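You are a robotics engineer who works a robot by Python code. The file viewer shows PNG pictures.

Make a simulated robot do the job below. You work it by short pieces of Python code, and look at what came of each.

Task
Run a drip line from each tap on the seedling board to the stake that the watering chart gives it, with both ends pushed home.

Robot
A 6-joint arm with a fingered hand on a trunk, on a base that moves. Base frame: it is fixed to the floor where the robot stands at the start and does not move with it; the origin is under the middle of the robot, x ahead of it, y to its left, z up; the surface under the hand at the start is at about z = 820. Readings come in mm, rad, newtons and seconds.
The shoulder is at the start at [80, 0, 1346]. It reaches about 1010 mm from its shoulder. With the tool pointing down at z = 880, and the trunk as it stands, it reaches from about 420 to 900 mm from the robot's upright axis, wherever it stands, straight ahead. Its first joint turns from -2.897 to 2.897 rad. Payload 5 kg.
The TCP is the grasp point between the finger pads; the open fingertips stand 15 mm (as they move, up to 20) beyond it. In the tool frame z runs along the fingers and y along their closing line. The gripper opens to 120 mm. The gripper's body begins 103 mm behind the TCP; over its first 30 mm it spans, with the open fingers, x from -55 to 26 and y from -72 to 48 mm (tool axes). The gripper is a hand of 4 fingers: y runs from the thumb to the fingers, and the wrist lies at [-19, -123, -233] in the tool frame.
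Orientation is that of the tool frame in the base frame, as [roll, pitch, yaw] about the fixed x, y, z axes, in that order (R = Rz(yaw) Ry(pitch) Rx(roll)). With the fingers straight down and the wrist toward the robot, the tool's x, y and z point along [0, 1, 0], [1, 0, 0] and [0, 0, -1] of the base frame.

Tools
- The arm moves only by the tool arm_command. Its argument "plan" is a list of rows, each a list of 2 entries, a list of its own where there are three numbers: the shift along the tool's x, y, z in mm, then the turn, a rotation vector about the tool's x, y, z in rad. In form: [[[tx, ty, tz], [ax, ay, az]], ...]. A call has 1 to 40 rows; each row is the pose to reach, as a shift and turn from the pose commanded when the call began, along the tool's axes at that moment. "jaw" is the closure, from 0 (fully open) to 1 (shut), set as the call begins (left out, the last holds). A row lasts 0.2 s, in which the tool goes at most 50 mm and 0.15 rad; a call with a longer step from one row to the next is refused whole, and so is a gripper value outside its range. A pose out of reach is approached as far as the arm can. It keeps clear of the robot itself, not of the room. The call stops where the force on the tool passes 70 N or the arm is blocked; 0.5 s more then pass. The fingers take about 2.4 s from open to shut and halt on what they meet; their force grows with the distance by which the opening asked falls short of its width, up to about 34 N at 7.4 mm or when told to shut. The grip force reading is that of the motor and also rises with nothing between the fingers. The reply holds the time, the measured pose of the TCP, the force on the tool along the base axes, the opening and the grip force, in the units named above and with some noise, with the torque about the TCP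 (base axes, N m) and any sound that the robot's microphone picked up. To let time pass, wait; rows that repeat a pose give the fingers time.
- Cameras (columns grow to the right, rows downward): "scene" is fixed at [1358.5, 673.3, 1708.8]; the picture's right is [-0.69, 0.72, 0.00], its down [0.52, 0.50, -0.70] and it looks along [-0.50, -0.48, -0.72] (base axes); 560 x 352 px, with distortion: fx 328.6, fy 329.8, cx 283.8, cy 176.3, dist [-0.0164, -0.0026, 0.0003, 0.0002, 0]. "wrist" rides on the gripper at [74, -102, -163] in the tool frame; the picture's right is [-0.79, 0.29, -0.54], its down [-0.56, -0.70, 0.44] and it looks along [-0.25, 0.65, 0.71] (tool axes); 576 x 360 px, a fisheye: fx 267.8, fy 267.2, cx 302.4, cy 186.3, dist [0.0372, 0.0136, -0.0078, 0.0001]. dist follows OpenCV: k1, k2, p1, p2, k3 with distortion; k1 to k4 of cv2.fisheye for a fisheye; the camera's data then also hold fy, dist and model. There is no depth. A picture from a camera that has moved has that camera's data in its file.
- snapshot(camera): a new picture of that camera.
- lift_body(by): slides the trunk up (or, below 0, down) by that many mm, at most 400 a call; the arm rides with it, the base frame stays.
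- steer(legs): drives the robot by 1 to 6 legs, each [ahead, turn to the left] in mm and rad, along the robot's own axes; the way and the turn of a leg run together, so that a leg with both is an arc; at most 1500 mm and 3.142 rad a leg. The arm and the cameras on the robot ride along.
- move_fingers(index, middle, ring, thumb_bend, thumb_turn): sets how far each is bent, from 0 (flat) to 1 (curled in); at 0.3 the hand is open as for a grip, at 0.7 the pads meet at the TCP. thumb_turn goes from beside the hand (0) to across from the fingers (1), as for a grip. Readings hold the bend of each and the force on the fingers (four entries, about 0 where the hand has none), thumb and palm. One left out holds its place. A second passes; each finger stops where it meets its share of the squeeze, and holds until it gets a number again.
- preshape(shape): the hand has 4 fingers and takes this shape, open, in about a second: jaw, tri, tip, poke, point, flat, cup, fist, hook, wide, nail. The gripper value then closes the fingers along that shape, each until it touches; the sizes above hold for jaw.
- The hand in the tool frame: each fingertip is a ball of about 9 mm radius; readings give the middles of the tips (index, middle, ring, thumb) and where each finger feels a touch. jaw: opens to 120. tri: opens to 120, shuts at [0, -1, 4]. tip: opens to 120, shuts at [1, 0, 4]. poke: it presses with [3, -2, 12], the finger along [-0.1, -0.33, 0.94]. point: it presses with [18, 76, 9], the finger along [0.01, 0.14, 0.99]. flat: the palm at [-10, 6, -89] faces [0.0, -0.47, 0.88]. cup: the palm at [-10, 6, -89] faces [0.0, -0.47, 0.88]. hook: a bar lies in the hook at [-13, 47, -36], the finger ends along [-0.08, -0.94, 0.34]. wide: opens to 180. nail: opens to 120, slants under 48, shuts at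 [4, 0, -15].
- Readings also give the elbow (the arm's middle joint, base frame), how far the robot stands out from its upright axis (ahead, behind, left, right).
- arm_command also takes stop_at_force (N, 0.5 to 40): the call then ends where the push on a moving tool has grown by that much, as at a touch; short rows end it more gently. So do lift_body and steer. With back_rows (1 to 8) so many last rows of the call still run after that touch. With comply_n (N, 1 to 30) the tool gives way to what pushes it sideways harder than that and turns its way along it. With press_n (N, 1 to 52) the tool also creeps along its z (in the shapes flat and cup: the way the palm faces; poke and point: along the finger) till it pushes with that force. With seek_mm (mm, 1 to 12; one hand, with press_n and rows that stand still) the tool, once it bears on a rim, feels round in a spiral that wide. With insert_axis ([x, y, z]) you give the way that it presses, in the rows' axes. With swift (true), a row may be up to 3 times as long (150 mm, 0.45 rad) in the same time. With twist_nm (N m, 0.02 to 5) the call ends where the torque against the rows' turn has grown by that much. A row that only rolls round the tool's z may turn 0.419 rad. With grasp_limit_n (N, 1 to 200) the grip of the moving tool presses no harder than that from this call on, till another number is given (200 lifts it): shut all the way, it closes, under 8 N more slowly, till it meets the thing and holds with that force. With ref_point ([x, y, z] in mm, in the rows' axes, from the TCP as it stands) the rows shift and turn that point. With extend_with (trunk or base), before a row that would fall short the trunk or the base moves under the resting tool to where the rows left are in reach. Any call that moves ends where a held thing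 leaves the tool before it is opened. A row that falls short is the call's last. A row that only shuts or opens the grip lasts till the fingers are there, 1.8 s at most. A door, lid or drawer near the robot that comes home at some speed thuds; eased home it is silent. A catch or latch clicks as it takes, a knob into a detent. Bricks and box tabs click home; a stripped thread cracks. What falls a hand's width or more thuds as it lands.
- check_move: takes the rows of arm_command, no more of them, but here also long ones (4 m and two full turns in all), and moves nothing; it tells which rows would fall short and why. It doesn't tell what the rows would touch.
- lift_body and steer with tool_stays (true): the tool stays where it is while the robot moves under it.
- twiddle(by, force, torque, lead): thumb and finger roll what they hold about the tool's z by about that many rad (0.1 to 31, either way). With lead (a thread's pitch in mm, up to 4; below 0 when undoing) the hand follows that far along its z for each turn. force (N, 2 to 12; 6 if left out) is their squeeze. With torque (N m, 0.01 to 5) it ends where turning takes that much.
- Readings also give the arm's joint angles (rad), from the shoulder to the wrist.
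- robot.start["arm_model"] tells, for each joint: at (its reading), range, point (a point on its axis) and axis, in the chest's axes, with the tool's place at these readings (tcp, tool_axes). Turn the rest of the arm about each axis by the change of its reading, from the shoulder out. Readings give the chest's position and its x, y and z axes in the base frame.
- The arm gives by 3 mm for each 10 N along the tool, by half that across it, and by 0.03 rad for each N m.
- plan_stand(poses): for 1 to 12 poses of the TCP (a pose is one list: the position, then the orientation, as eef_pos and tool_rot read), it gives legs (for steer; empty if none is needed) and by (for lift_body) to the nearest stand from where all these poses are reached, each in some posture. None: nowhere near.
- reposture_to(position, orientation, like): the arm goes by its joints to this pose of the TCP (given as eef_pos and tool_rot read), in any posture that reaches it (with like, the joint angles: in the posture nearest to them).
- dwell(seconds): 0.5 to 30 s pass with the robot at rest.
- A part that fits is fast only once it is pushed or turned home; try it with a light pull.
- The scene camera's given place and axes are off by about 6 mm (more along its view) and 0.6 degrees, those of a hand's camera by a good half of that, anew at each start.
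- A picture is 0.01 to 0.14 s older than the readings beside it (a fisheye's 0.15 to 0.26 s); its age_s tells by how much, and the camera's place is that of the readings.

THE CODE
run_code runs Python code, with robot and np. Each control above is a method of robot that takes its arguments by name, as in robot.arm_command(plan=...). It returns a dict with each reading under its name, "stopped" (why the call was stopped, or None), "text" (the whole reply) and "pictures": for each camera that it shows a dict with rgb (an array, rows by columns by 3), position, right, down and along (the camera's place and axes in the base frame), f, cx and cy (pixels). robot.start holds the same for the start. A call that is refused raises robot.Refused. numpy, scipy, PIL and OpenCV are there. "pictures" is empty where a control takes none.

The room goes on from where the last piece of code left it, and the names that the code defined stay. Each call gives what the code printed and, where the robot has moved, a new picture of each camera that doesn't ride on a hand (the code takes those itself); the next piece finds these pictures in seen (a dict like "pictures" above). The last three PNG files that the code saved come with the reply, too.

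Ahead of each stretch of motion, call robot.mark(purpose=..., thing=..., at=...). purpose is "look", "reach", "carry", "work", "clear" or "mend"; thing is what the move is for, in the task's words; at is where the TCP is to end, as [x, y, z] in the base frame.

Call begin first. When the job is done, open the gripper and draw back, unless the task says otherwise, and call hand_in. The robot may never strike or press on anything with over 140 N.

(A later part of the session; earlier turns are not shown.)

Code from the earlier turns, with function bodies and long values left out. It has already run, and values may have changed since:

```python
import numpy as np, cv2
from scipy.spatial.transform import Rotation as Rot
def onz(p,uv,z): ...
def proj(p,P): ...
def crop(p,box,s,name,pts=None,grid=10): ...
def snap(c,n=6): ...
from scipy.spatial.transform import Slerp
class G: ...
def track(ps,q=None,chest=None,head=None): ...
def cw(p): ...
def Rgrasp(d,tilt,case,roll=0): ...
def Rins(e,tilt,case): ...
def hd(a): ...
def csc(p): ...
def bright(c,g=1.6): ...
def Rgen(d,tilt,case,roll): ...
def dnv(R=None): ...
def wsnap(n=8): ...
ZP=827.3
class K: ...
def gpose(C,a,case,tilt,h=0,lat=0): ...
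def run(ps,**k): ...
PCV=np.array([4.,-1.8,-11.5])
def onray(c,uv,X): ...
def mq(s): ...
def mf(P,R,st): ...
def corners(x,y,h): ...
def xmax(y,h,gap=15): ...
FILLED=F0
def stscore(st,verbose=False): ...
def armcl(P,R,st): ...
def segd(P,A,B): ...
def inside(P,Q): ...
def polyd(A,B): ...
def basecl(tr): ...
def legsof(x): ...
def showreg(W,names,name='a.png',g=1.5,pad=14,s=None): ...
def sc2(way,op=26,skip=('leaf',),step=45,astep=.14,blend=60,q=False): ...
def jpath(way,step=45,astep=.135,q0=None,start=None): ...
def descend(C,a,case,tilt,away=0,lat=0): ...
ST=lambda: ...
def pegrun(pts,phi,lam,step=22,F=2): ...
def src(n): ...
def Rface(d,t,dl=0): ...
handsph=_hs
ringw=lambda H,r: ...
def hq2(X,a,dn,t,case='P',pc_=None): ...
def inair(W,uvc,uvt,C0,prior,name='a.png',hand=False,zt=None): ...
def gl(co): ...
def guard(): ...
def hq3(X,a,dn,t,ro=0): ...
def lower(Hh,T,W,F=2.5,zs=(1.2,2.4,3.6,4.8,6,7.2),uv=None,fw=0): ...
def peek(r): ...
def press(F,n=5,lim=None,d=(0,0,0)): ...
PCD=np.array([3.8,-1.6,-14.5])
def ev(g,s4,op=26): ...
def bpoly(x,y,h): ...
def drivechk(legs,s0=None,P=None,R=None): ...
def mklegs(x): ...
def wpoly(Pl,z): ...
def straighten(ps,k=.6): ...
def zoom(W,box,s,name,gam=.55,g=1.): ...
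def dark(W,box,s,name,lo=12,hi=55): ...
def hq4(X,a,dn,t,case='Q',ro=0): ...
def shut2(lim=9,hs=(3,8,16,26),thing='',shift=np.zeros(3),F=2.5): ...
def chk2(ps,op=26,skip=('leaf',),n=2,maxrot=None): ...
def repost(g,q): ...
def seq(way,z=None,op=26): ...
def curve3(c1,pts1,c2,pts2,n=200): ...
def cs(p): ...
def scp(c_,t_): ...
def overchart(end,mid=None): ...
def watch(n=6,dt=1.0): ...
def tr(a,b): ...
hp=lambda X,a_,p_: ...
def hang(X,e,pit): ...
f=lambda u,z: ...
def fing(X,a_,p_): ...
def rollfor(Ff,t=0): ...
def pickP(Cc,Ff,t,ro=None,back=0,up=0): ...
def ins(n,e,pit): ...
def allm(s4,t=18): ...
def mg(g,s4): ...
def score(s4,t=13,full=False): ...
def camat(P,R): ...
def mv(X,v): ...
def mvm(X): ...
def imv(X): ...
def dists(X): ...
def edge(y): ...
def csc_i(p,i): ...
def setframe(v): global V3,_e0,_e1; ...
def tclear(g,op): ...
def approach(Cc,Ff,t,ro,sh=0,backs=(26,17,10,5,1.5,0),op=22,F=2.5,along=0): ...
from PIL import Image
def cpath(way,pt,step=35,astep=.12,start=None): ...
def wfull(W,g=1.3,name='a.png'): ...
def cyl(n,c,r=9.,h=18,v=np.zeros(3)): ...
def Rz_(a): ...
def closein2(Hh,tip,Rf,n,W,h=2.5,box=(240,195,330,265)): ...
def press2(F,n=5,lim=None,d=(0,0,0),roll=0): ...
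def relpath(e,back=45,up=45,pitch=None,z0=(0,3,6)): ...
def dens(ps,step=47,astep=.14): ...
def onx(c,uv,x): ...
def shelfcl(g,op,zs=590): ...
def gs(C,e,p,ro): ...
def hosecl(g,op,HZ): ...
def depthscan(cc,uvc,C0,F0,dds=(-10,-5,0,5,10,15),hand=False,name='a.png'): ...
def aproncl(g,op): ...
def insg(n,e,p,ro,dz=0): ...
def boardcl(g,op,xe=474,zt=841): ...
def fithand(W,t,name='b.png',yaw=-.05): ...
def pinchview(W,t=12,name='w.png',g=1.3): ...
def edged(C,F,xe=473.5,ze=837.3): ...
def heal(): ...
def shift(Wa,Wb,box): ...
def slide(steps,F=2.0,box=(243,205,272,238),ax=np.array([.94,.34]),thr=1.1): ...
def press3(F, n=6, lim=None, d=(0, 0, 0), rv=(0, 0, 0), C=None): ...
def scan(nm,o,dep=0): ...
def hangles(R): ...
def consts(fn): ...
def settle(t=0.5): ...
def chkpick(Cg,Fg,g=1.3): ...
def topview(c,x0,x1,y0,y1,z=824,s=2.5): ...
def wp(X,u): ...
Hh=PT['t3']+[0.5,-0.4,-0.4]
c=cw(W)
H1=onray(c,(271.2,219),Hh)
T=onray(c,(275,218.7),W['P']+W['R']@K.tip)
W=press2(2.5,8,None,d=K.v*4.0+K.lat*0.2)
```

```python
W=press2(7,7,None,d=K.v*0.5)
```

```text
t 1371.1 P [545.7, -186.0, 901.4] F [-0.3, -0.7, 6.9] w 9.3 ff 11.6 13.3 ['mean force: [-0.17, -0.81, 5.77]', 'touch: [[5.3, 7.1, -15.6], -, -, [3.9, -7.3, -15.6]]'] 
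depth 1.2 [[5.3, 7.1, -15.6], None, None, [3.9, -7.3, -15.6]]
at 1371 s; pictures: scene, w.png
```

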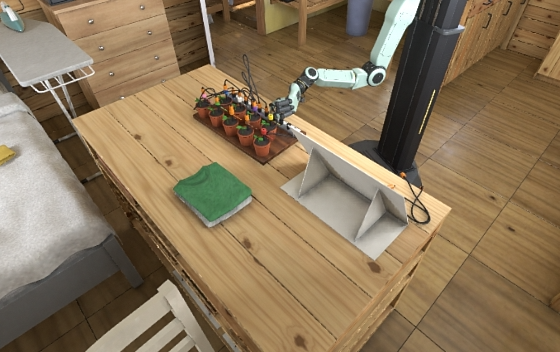

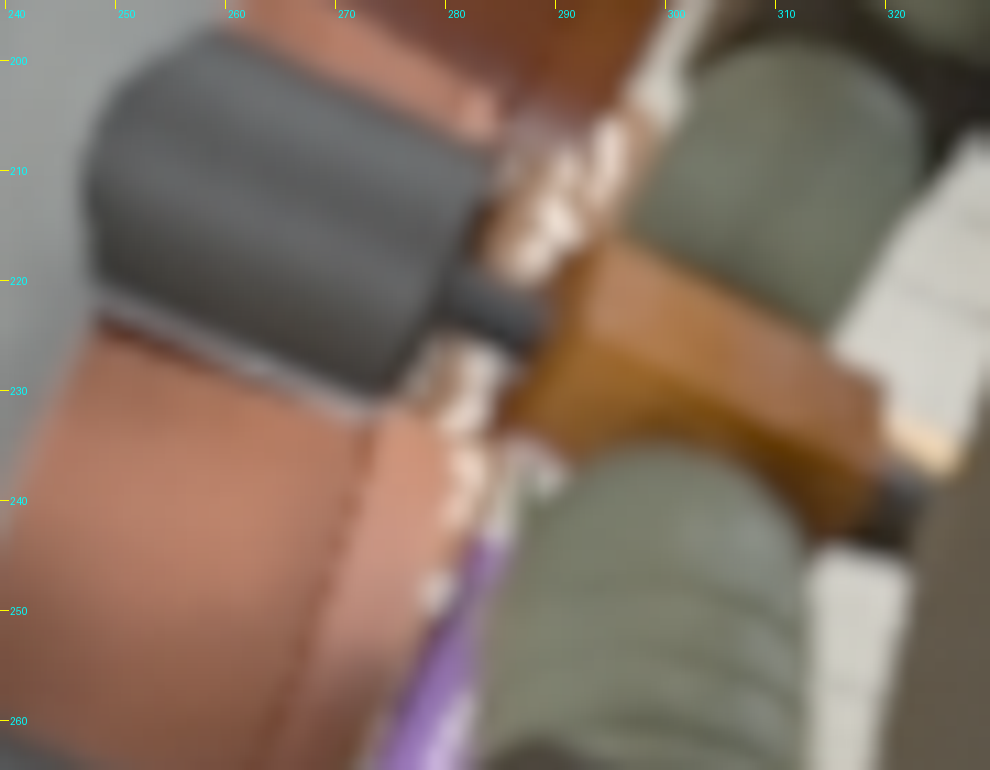

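```python
W=press2(15,9,17,d=(0,-0.5,0),roll=2)
```

```text
t 1373.2 P [544.8, -187.2, 893.7] F [-0.7, -0.9, 12.5] w 8.8 ff 11.8 13.6 ['mean force: [-0.65, -0.84, 11.71]', 'touch: [[4.9, 6.7, -16.4], -, -, [3.4, -6.6, -17.0]]'] 
depth 8.6 [[4.9, 6.7, -16.4], None, None, [3.4, -6.6, -17.0]]
at 1373 s; pictures: scene, w.png
```

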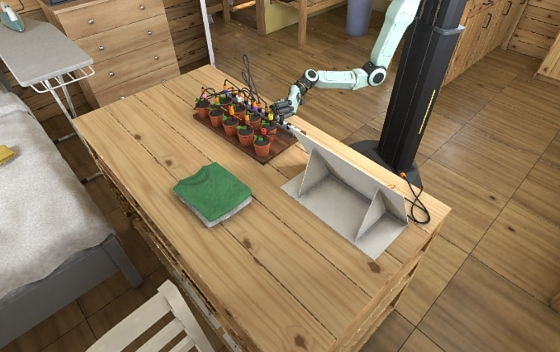

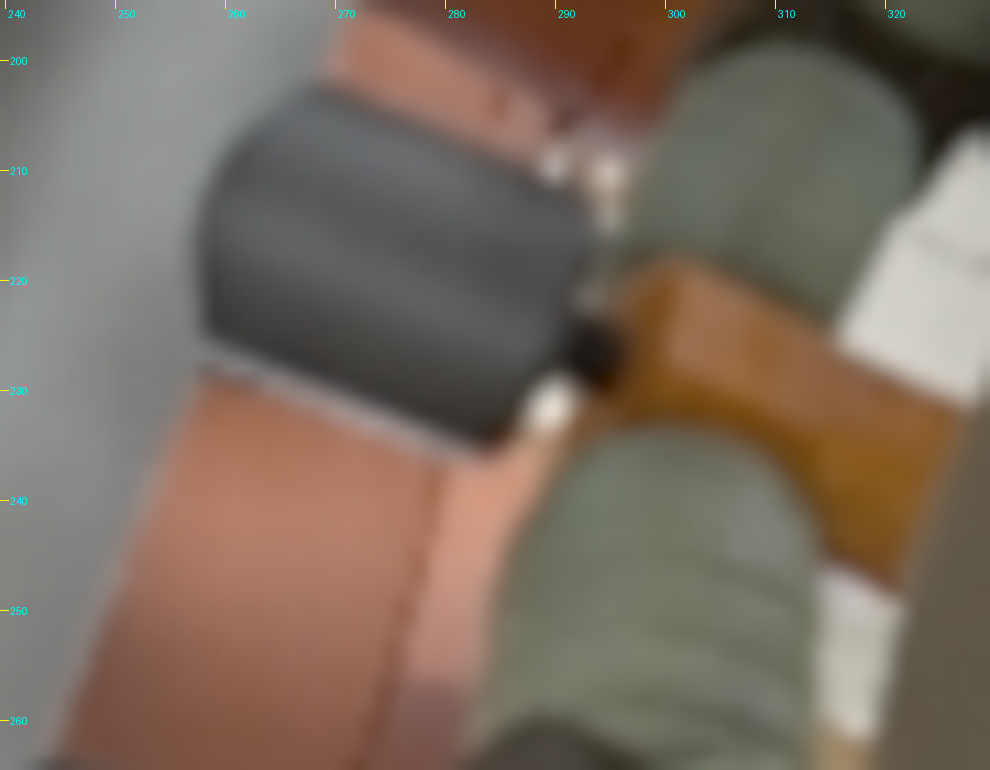

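```python
r=run([(G.cP.copy(),G.cR.copy())]*2,jaw=1.0,grasp_limit_n=22)
W=press2(15,5,None,d=(-0.3,-0.5,0))
print([ (W['P']+W['R']@np.array(G.r['fingertips'][i])).round(1) for i in (0,3)])
```

```text
t 1373.8 P [544.6, -187.0, 893.3] F [-1.4, -0.9, 12.4] w 7.5 ff 16.7 18.6 ['mean force: [-1.66, -1.17, 12.45]', 'touch: [[4.1, 5.8, -15.3], -, -, [3.2, -7.3, -17.4]]'] 
t 1375.0 P [544.0, -188.3, 893.3] F [0.6, 0.4, 14.3] w 7.5 ff 17.2 17.0 ['mean force: [0.57, 0.45, 15.09]', 'touch: [[4.5, 7.1, -16.1], -, -, [2.9, -7.0, -17.9]]'] 
depth 10.0 [[4.5, 7.1, -16.1], None, None, [2.9, -7.0, -17.9]]
[array([ 536.7, -168.6,  890.8]), array([ 522.5, -188.2,  892.4])]
at 1375 s; pictures: scene, w.png
```

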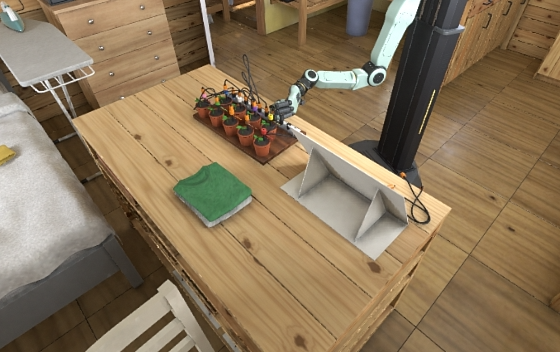

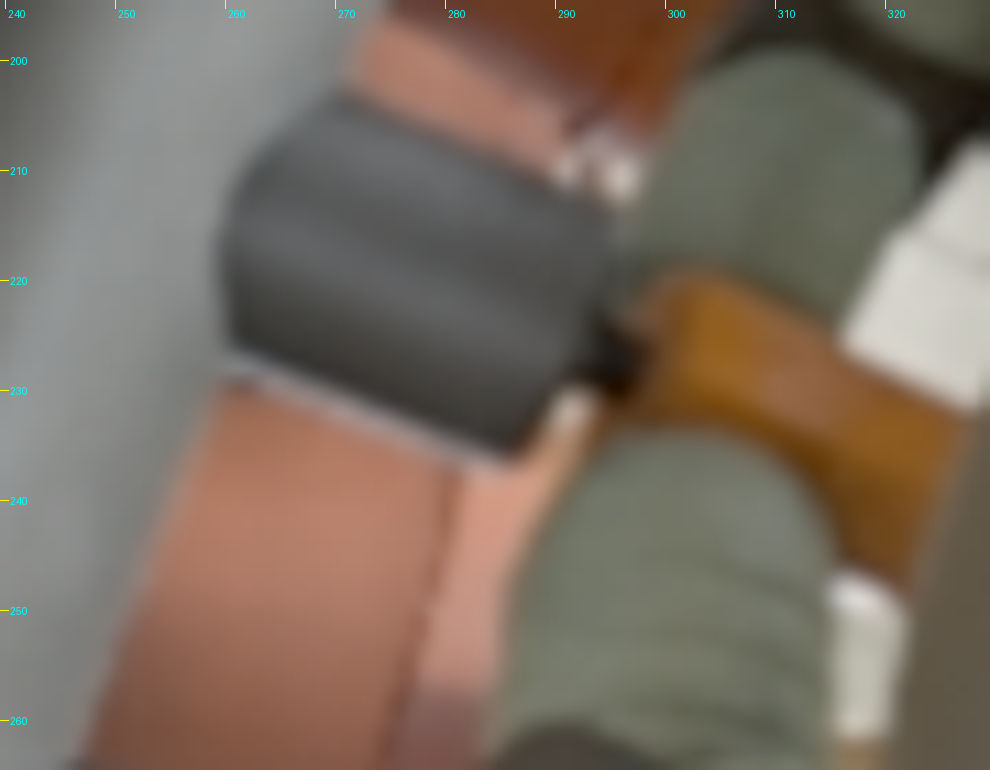

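```python
tz=hd(-30);ty=hd(60);ax=np.cross([0,0,1.],tz)
W=press3(15,7,None,d=-tz*1.0-K.v*1.2,rv=-ax*4)
print([ (W['P']+W['R']@np.array(G.r['fingertips'][i])).round(1) for i in (0,3)],proj(cw(W),Hh))
```

```text
t 1376.6 P [543.1, -187.1, 889.6] F [0.9, -0.2, 11.4] w 7.1 ff 18.9 18.7 ['mean force: [1.36, 0.31, 9.67]', 'touch: [[4.9, 7.0, -15.6], -, -, [2.5, -7.0, -16.9]]', 'heard: snap'] 
depth 12.3 [[4.9, 7.0, -15.6], None, None, [2.5, -7.0, -16.9]]
[array([ 536.3, -166.8,  888.9]), array([ 522. , -186.4,  890.3])] [292.94 227.4 ]
at 1377 s; pictures: scene, w.png
```

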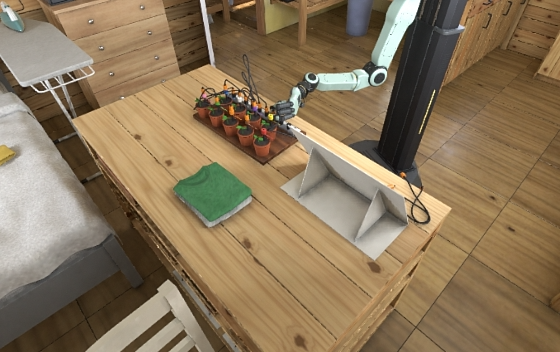

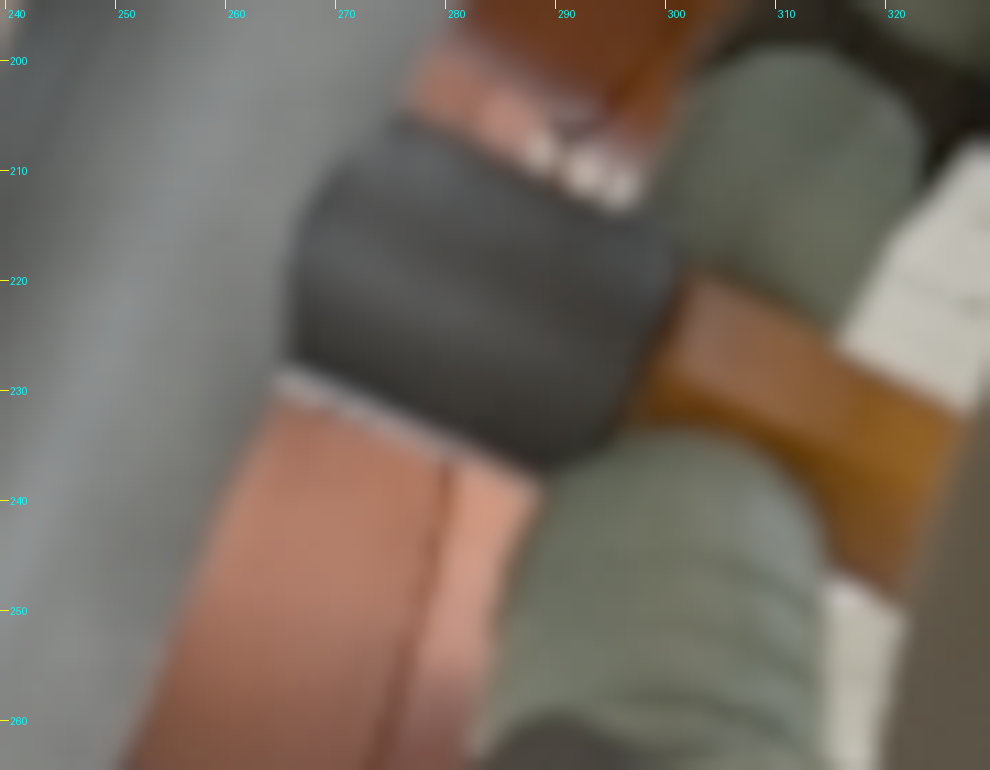

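```python
FILLED.add('t3')
ps0=dens(relpath(-30,back=45,up=60,pitch=25,z0=(3,6,8)))
Rv=Rins(-45,45,'P')
way=[(np.array([470,-60,975.])-Rv@PCD,Rv)]
ps1=jpath(way,start=ps0[-1],q0=track(ps0)[-1][0])
ok=chk2(ps0+ps1,24,('leaf','t3'))
if ok:
    robot.mark(purpose='clear',thing='drip line in tap 3',at=ps0[-1][0].round().tolist())
    r=run(ps0,jaw=1-24/120)
    robot.mark(purpose='reach',thing="tap 3 line's other end",at=ps1[-1][0].round().tolist())
    r=run(ps1+[ps1[-1]]*2)
    Wa=wsnap(12);wfull(Wa);S=snap('scene',16);cS=csc(S);crop(S,(220,70,360,180),8,'s1.png')
```

```text
turn 0.74 net 0.67 way 184 q7 -2.60..-1.19
rows 13 marg 0.39 maxdq 0.28 [(4.6, 't4', 'hand', 0), (7.0, 't2', 'hand', 0)] ok
t 1378.5 P [504.6, -161.7, 946.0] F [-0.3, 0.1, 0.6] w 25.2 ff 0.0 0.0 [] 
t 1380.3 P [479.6, -67.4, 967.3] F [-0.4, -1.0, -0.5] w 25.2 ff 0.1 0.0 ['mean force: [-0.07, 0.36, 0.25]']
at 1380 s; pictures: scene, a.png, s1.png
```

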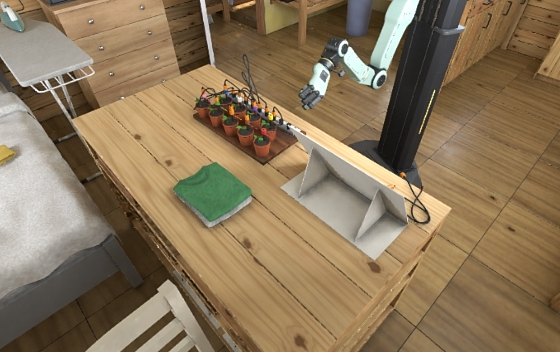

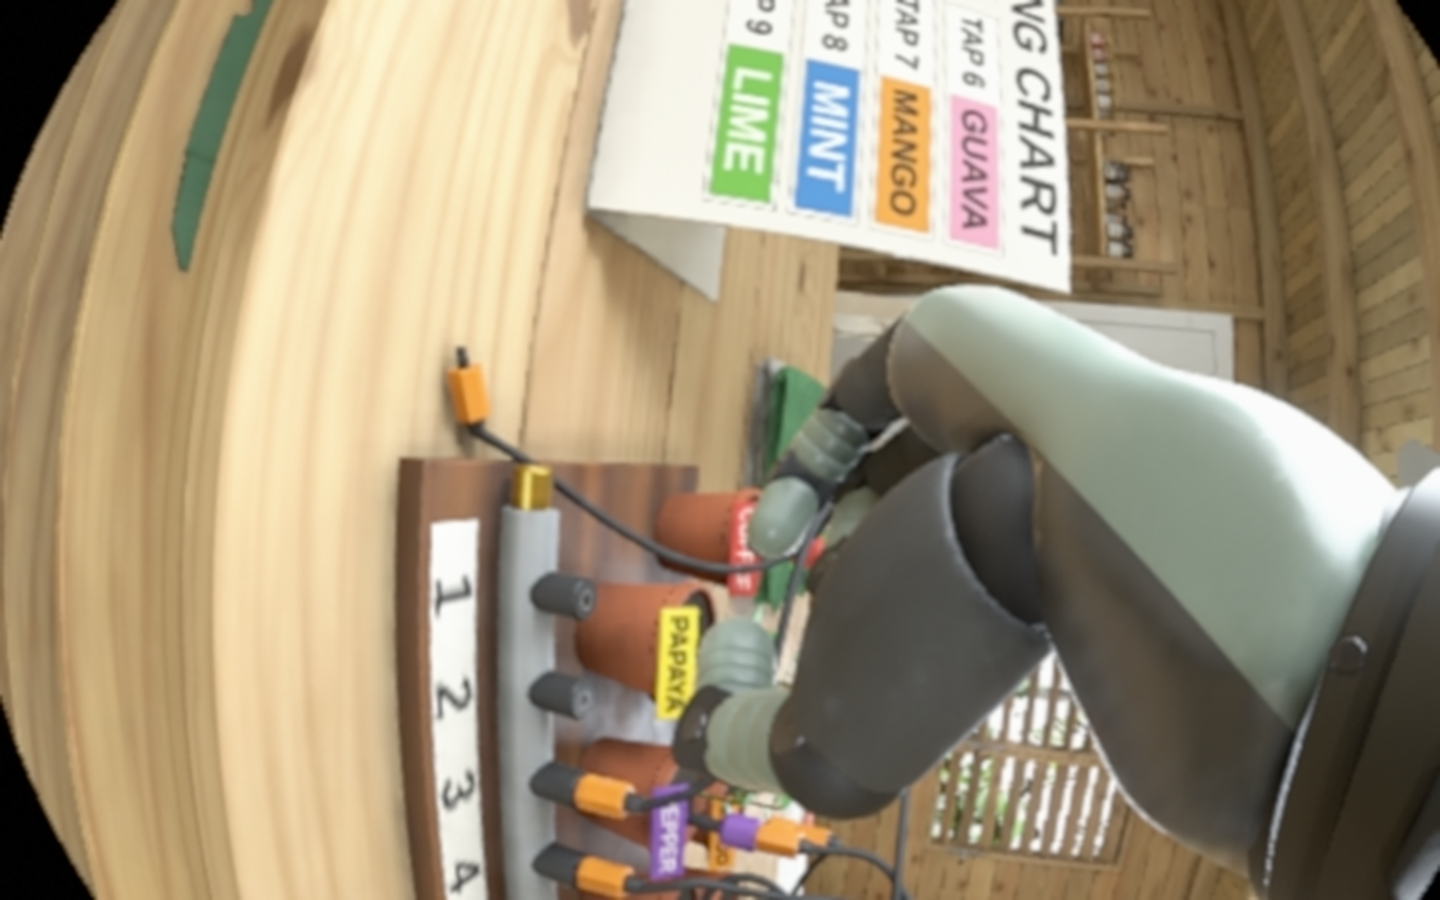

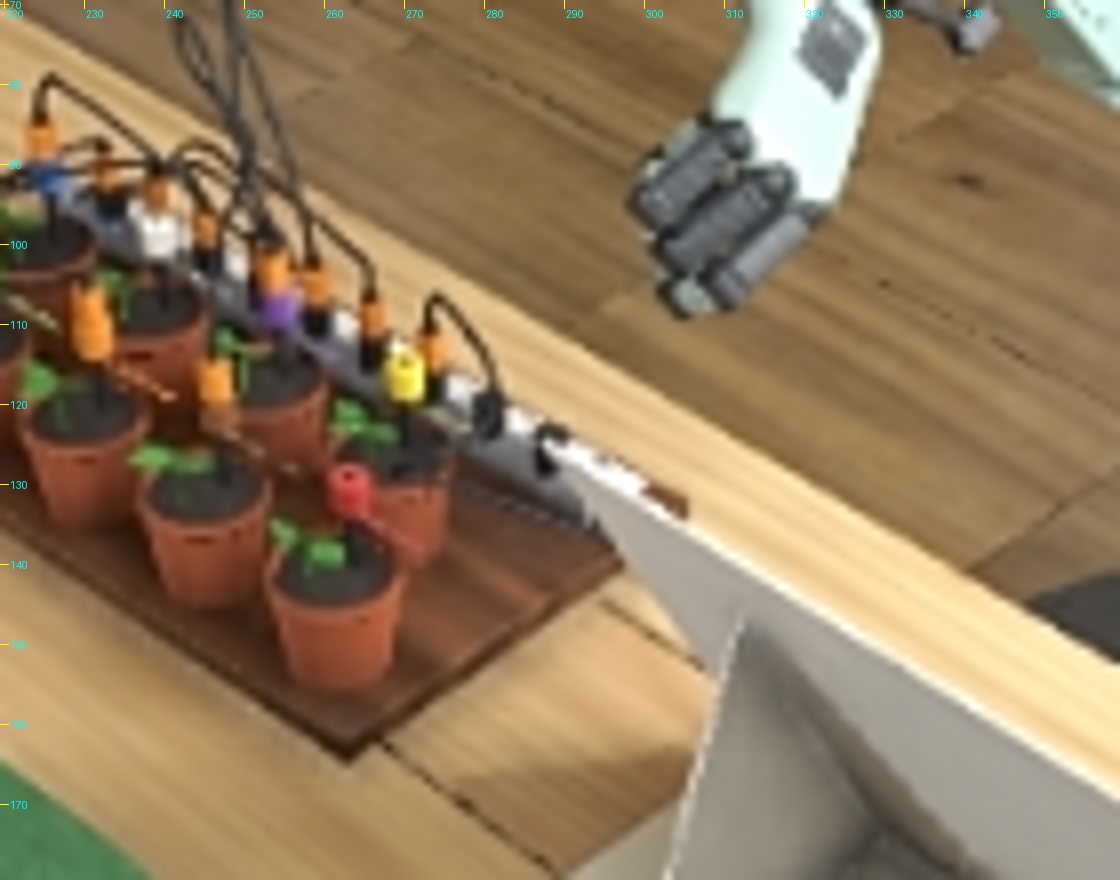

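```python
c=cw(Wa);X=onz(c,(187,158),828.5);T=onz(c,(184.5,139),826);print(X,T)
C1,F1=inair(Wa,(187,158),(184.5,139),X,lambda C,F:np.array([(C[2]-828.5)/1.5]),zt=826)
crop(bright(Wa,1.3),(170,150,380,350),6,'w.png')
S=snap('scene',40);im=crop(S,(240,95,300,145),18,None);a=np.array(im).astype(float);a=np.clip((a/255)**.6*255,0,255);Image.fromarray(a.astype('uint8')).save('s1.png')
print(rollfor(F1))
```

```text
[505.5   -5.16 828.5 ] [501.68  14.57 826.  ]
cost 0.079 [507.3  -3.9 826.9] heading 111.3 dn 2.6
-5.226308788306312
at 1380 s; pictures: a.png, w.png, s1.png
```

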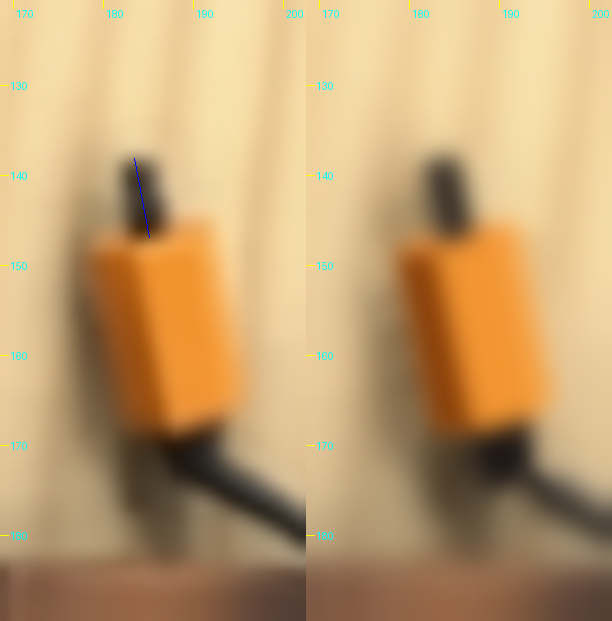

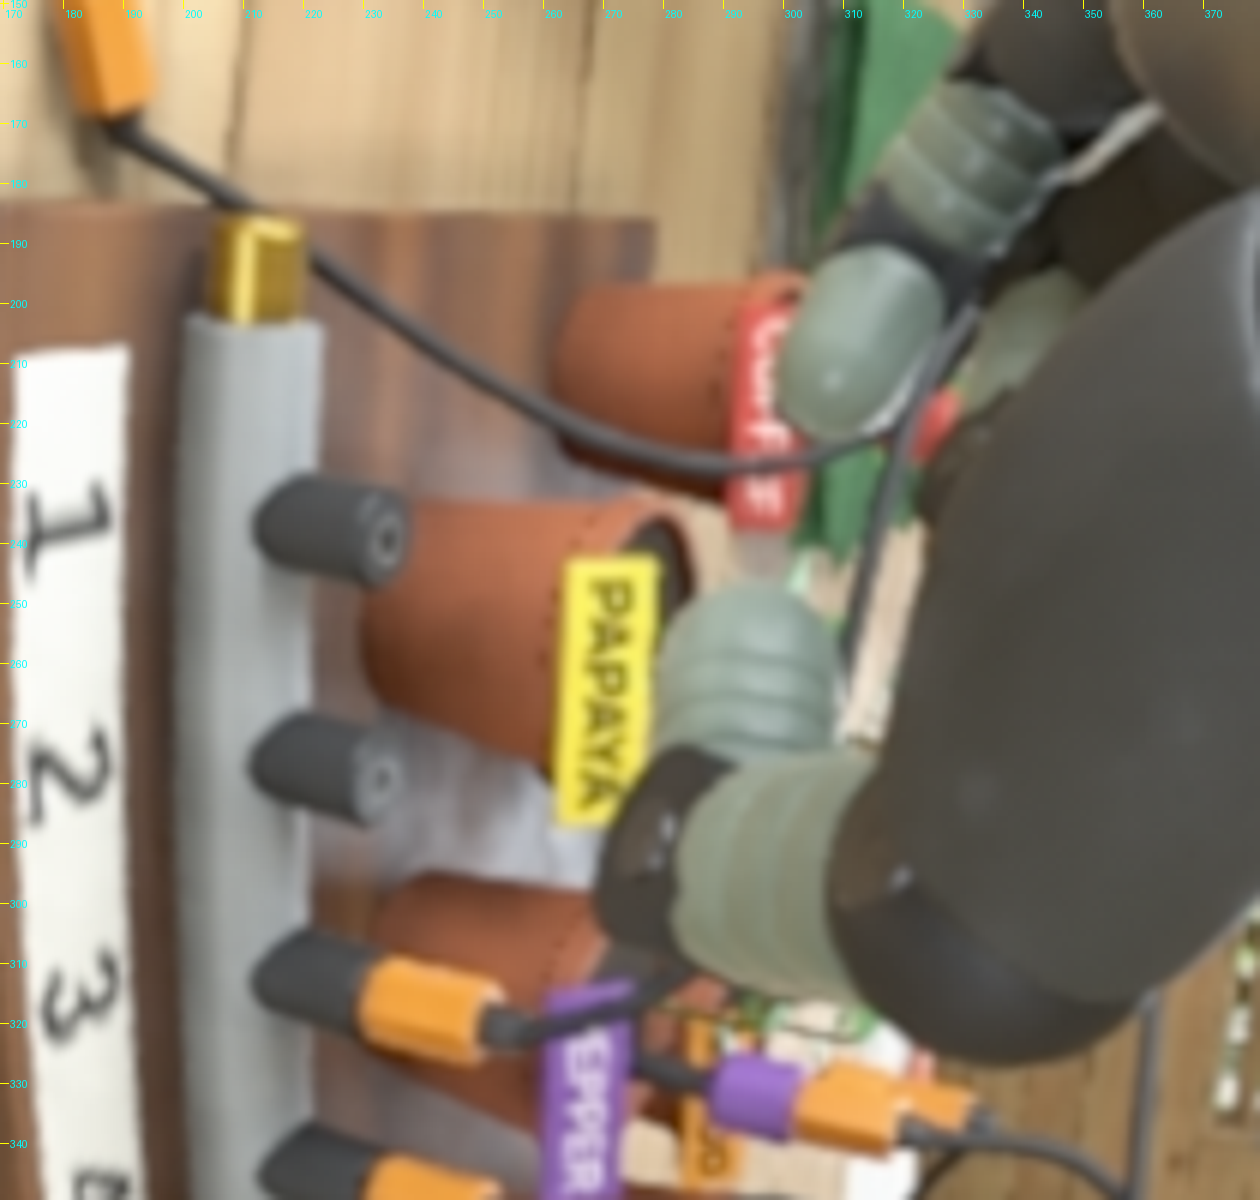

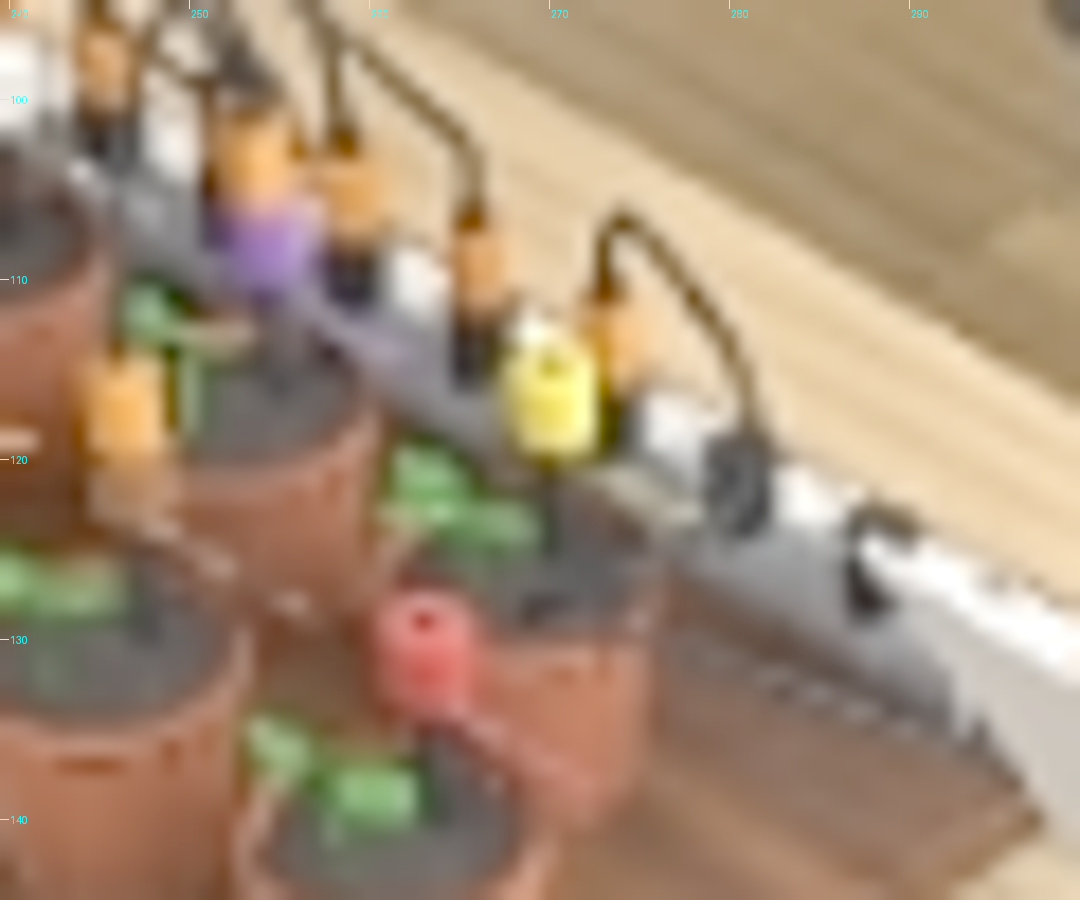

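```python
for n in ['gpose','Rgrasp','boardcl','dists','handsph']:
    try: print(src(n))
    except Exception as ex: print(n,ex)
print(onz(c,(175,183.5),837.5),onz(c,(240,184.5),837.5),onz(c,(160,183.5),837.5),onx(c,(212,186),526),onx(c,(212,203),526),onx(c,(219,190),526),onx(c,(223,210),526))
print(PCV)
```

```text
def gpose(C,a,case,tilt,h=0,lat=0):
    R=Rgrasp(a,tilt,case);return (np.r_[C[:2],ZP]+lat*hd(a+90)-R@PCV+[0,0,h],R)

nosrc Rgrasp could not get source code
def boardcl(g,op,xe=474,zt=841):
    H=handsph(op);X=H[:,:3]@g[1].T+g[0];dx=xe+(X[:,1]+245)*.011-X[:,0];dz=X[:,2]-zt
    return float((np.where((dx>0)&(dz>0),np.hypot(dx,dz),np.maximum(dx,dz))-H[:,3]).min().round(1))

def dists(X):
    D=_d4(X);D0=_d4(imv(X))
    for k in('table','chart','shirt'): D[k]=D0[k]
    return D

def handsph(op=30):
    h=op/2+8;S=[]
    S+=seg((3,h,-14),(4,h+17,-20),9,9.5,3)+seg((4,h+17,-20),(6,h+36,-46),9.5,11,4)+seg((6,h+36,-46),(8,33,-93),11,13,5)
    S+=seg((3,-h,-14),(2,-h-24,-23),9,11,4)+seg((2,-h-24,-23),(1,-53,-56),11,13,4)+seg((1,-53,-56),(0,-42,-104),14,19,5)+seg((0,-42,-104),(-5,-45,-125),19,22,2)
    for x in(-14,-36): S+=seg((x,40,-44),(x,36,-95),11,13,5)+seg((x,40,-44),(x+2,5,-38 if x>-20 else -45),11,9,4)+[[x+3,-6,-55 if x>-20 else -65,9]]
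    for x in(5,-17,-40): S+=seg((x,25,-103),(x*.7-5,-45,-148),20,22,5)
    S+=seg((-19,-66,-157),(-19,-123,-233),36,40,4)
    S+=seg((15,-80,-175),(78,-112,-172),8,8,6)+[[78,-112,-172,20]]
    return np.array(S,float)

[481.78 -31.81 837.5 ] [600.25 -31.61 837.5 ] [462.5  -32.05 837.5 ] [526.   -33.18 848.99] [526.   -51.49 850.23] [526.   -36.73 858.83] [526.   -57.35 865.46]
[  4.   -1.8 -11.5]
at 1380 s; pictures: none, as the robot has not moved
```

```python
def endcl(g,op):
    H=handsph(op);X=H[:,:3]@g[1].T+g[0];r=H[:,3]
    def cyl_(y0,y1,rad,zc): 
        dy=np.maximum(0,np.maximum(X[:,1]-y1,y0-X[:,1]));dr=np.hypot(X[:,0]-526,X[:,2]-zc)-rad;return np.where(dy>0,np.hypot(dy,np.maximum(dr,0)),dr)-r
    dy=X[:,1]+32;dz=X[:,2]-837.5;b=np.where((dy>0)&(dz>0),np.hypot(dy,dz),np.maximum(dy,dz))-r
    return [round(float(x.min()),1) for x in (cyl_(-51,-33,8.5,850),cyl_(-400,-51,14,851),b)]
print(ZP,Rgrasp(111,10,'P').round(2),Rgen(hd(111),10,'P',0).round(2))
for a in (95,111,125):
  for t in (-20,-14,-8,0,8):
    g=gpose(C1,a,'P',t);print(a,t,endcl(g,22),seq([gpose(C1,a,'P',t,40),g],op=22))
```

```text
827.3 [[-0.35  0.93 -0.06]
 [ 0.92  0.36  0.16]
 [ 0.17  0.   -0.98]] [[-0.35  0.93 -0.06]
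 [ 0.92  0.36  0.16]
 [ 0.17  0.   -0.98]]
95 -20 [4.8, 15.1, 15.6] [(0.6, -1.4, -0.2, 23), (0.57, -1.3, -0.2, -1)]
95 -14 [0.9, 10.1, 14.4] [(0.58, -1.4, -0.2, 22), (0.57, -1.3, -0.2, -5)]
95 -8 [-2.4, 5.6, 13.2] [(0.56, -1.4, -0.2, 22), (0.58, -1.3, -0.2, -10)]
95 0 [-7.3, 0.6, 11.3] [(0.55, -1.5, -0.2, 22), (0.59, -1.4, -0.2, -15)]
95 8 [-12.3, -3.7, 5.4] [(0.54, -1.5, -0.2, 18), (0.61, -1.4, -0.2, -17)]
111 -20 [7.3, 18.9, 4.3] [(0.58, -1.4, -0.5, 22), (0.55, -1.3, -0.5, 2)]
111 -14 [2.6, 14.1, 3.2] [(0.58, -1.4, -0.5, 22), (0.58, -1.3, -0.5, -2)]
111 -8 [-1.7, 9.8, 2.1] [(0.55, -1.5, -0.5, 22), (0.6, -1.4, -0.5, -7)]
111 0 [-6.6, 5.1, 0.6] [(0.51, -1.5, -0.5, 21), (0.61, -1.4, -0.5, -11)]
111 8 [-11.6, 1.1, -0.9] [(0.47, -1.5, -0.5, 19), (0.57, -1.4, -0.5, -15)]
125 -20 [9.7, 22.9, -4.7] [(0.6, -1.4, -0.8, 18), (0.56, -1.3, -0.8, -4)]
125 -14 [5.4, 18.8, -5.6] [(0.55, -1.5, -0.8, 18), (0.6, -1.4, -0.8, -5)]
125 -8 [1.3, 15.1, -6.6] [(0.5, -1.5, -0.8, 18), (0.6, -1.4, -0.8, -5)]
125 0 [-3.3, 10.9, -7.9] [(0.44, -1.6, -0.7, 17), (0.53, -1.5, -0.8, -7)]
125 8 [-5.2, 4.5, -9.2] [(0.4, -1.6, -0.7, 17), (0.49, -1.5, -0.7, -9)]
at 1380 s; pictures: none, as the robot has not moved
```

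```python
gpre=gpose(C1,108,'P',-18,36)
sl=Slerp([0,1],Rot.from_matrix([G.cR,gpre[1]]))
ps=jpath([wp([490,-15,925],.6),gpre]);ok=chk2(ps,22)
if ok:
    robot.mark(purpose='reach',thing="tap 3 line's other end",at=gpose(C1,108,'P',-18)[0].round().tolist())
    r=run(ps+[ps[-1]]*2,jaw=1-22/120);Wb=wsnap(12);wfull(Wb,name='w.png');cb=cw(Wb);u=proj(cb,C1);print(u)
    C2,F2=inair(Wb,u,proj(cb,C1+20*F1[:,0]),C1,lambda C,F:np.array([(C[2]-827.3)/.7,F[2,0]/.05]),zt=826.5,hand=True)
```

```text
turn 0.66 net 0.66 way 136 q7 -1.11..-0.47
rows 7 marg 0.44 maxdq 0.14 [(23.1, 'board', 'hand', 6), (48.2, 't1', 'hand', 6)] ok
t 1382.2 P [509.5, -10.0, 852.6] F [-0.1, 0.2, -0.2] w 22.2 ff 0.0 0.0 ['mean force: [0.32, 0.21, -0.49]'] 
[268.8 242.8]
cost 0.078 [506.2  -1.8 826.4] heading 114.2 dn -0.0
at 1382 s; pictures: scene, w.png, a.png
```

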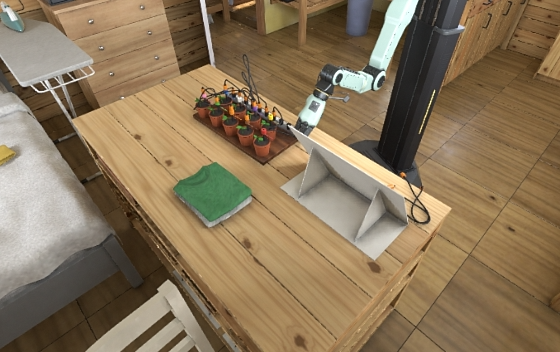

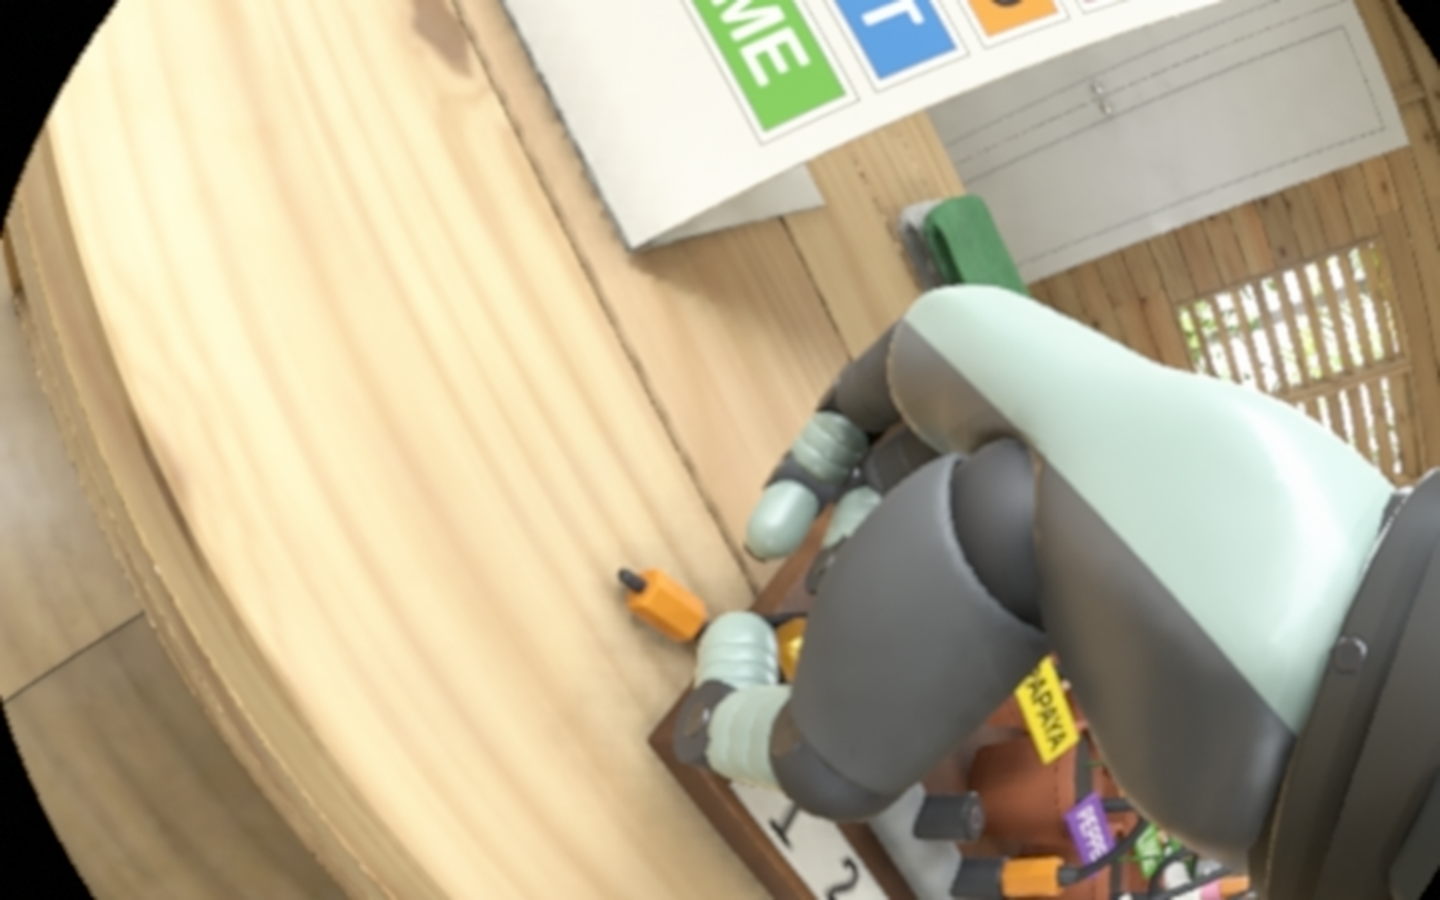

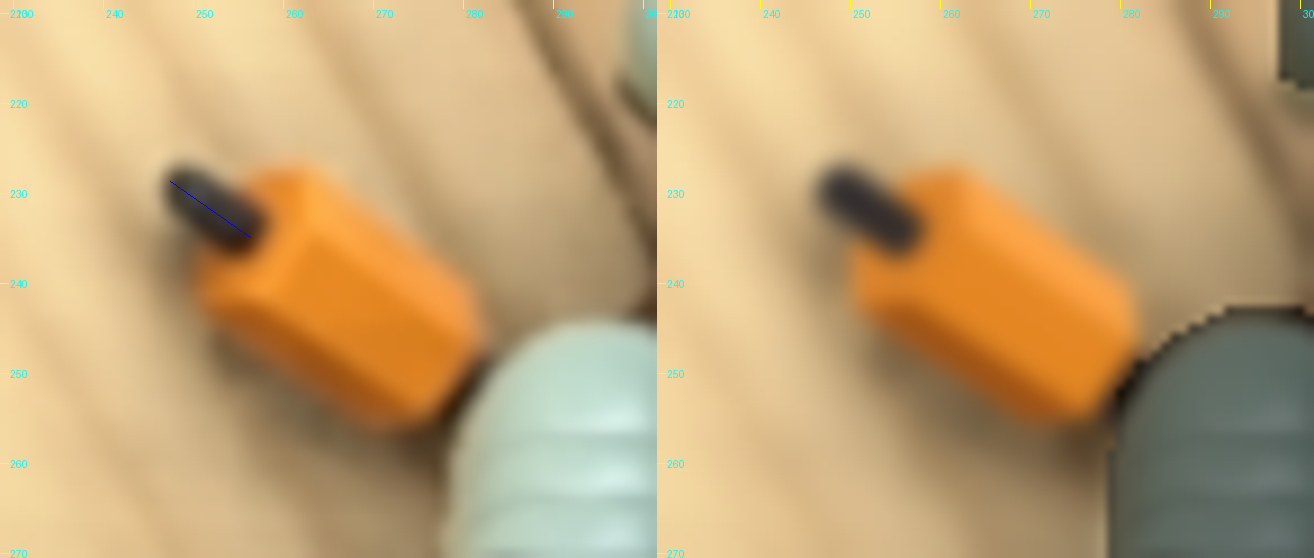

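```python
Cg=onz(cb,proj(cb,C2),827.3)-2.0*hd(114);print(Cg,endcl(gpose(Cg,110,'P',-18),22))
dz=descend(Cg,110,'P',-18)
```

```text
[506.24  -3.17 827.3 ] [6.1, 17.7, 5.4]
t 1384.8 P [509.6, -8.6, 817.6] F [1.2, 0.7, 1.9] w 21.8 ff 1.3 0.0 ['touch: [[9.1, 15.4, -5.9], -, -, -]'] stopped in row 8: the force on the tool changed by as much as was aske
touch [array([520.5,   6.5, 820.4]), None, None, None] dz 0.0
at 1385 s; pictures: scene, w.png
```

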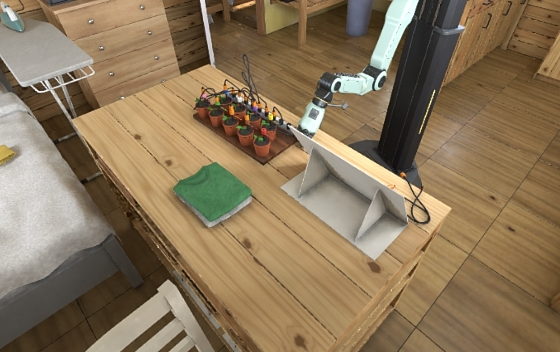

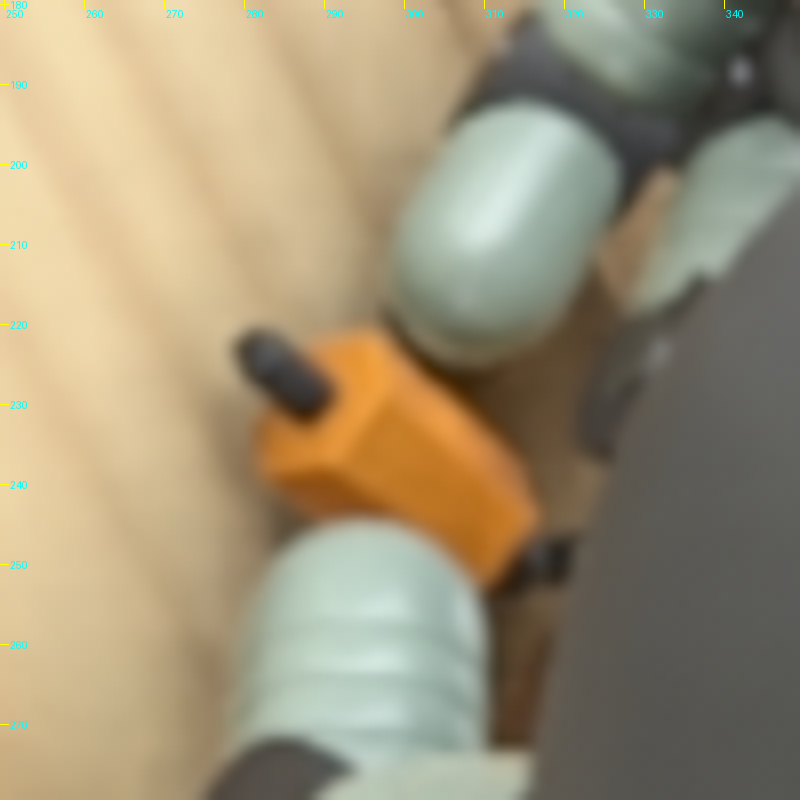

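```python
P=G.cP.copy();R=G.cR.copy()
r=run([(P,R)]*5,press_n=3,insert_axis=dnv(),jaw=1.0,grasp_limit_n=5)
W=wsnap(12);K.W=W;pinchview(W,-18);print(G.r['fingertips'],[ (W['P']+W['R']@np.array(G.r['fingertips'][i])).round(1) for i in (0,3)])
```

```text
t 1386.7 P [511.2, -7.4, 816.7] F [-0.2, -1.2, 2.7] w 10.2 ff 4.7 3.8 ['mean force: [0.46, 0.07, 2.55]', 'touch: [[5.6, 6.0, -11.3], -, -, [4.6, -9.9, -14.0]]'] 
[[4.8, 11.9, -15.2], [-11.5, -4.8, -67.5], [-32.6, -7.7, -75.4], [2.7, -17.3, -16.1]] [array([520.4,   5.4, 829.6]), array([493.5,  -6.2, 831.2])]
at 1387 s; pictures: scene, w.png
```

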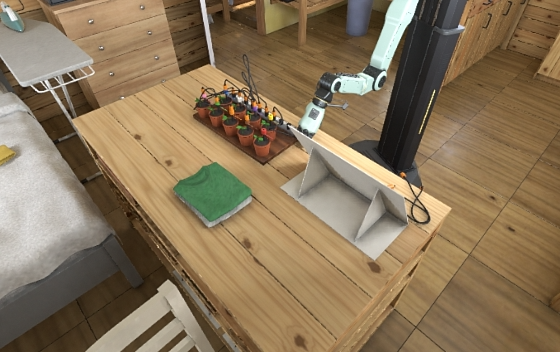

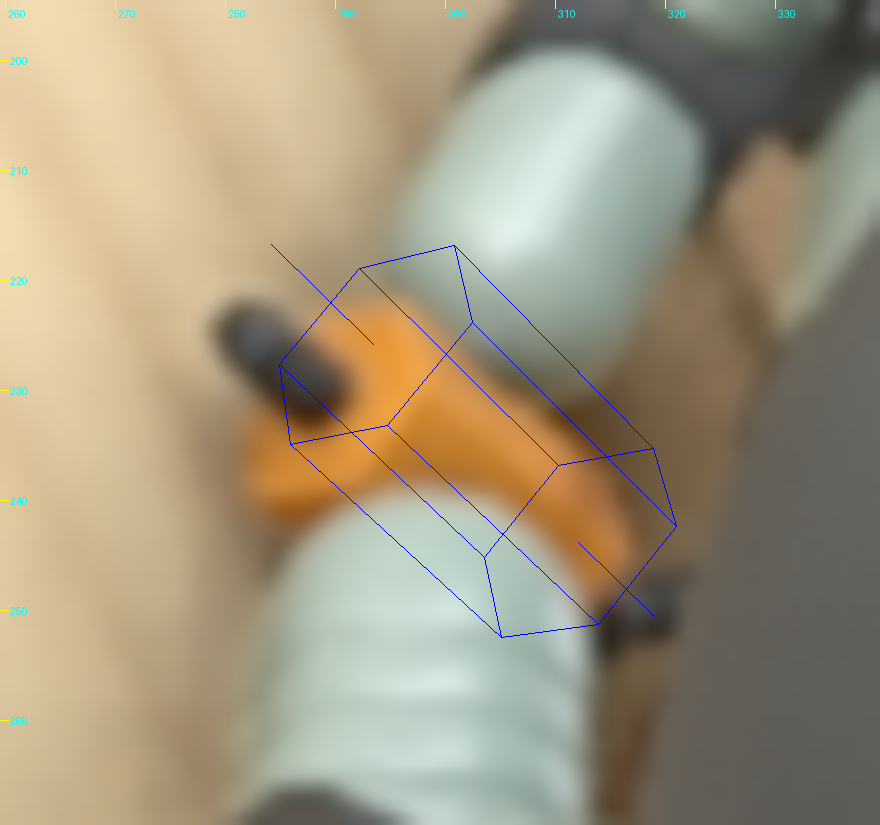

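```python
P=G.cP.copy();R=G.cR.copy();pv=np.array([3.8,-2.5,-15.6]);X0=P+R@pv
R1=Rgen(hd(106),20,'P',0);sl=Slerp([0,1],Rot.from_matrix([R,R1]))
ps=[]
for u,t in ((.1,0),(.25,.08),(.42,.22),(.6,.4),(.75,.58),(.88,.76),(.96,.9),(1,1),(1,1)):
    Ri=sl(t).as_matrix();ps.append((X0+hd(104)*46*u-Ri@pv,Ri))
print([endcl(g,12) for g in ps]);ok=chk2(ps,12)
if ok:
    robot.mark(purpose='carry',thing="tap 3 line's other end (slide it clear of the board)",at=ps[-1][0].round().tolist())
    r=run(ps,press_n=1.5,insert_axis=dnv())
    W=wsnap(12);K.W=W;pinchview(W,20);print(G.r['fingertips'],[ (W['P']+W['R']@np.array(G.r['fingertips'][i])).round(1) for i in (0,3)])
```

```text
[[9.3, 24.0, 14.0], [12.7, 28.5, 20.4], [15.8, 32.6, 26.3], [19.0, 36.6, 26.2], [21.9, 39.4, 26.1], [24.7, 38.9, 26.4], [23.9, 33.8, 26.6], [22.4, 28.8, 26.6], [22.4, 28.8, 26.6]]
turn 0.66 net 0.66 way 55 q7 -0.49..-0.31
rows 9 marg 0.56 maxdq 0.10 [(7.0, 'board', 'hand', 0), (11.5, 'table', 'hand', 7)] ok
t 1388.9 P [496.6, 46.4, 818.1] F [0.0, 0.6, 1.0] w 9.6 ff 2.1 2.0 ['touch: [[1.4, 5.4, -9.8], -, -, [4.2, -8.9, -11.0]]'] 
[[4.8, 11.9, -15.2], [-11.2, -4.2, -64.4], [-33.7, -7.2, -72.8], [2.6, -16.1, -17.0]] [array([508.7,  49.9, 833.2]), array([482.5,  39.6, 834.1])]
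at 1389 s; pictures: scene, w.png
```

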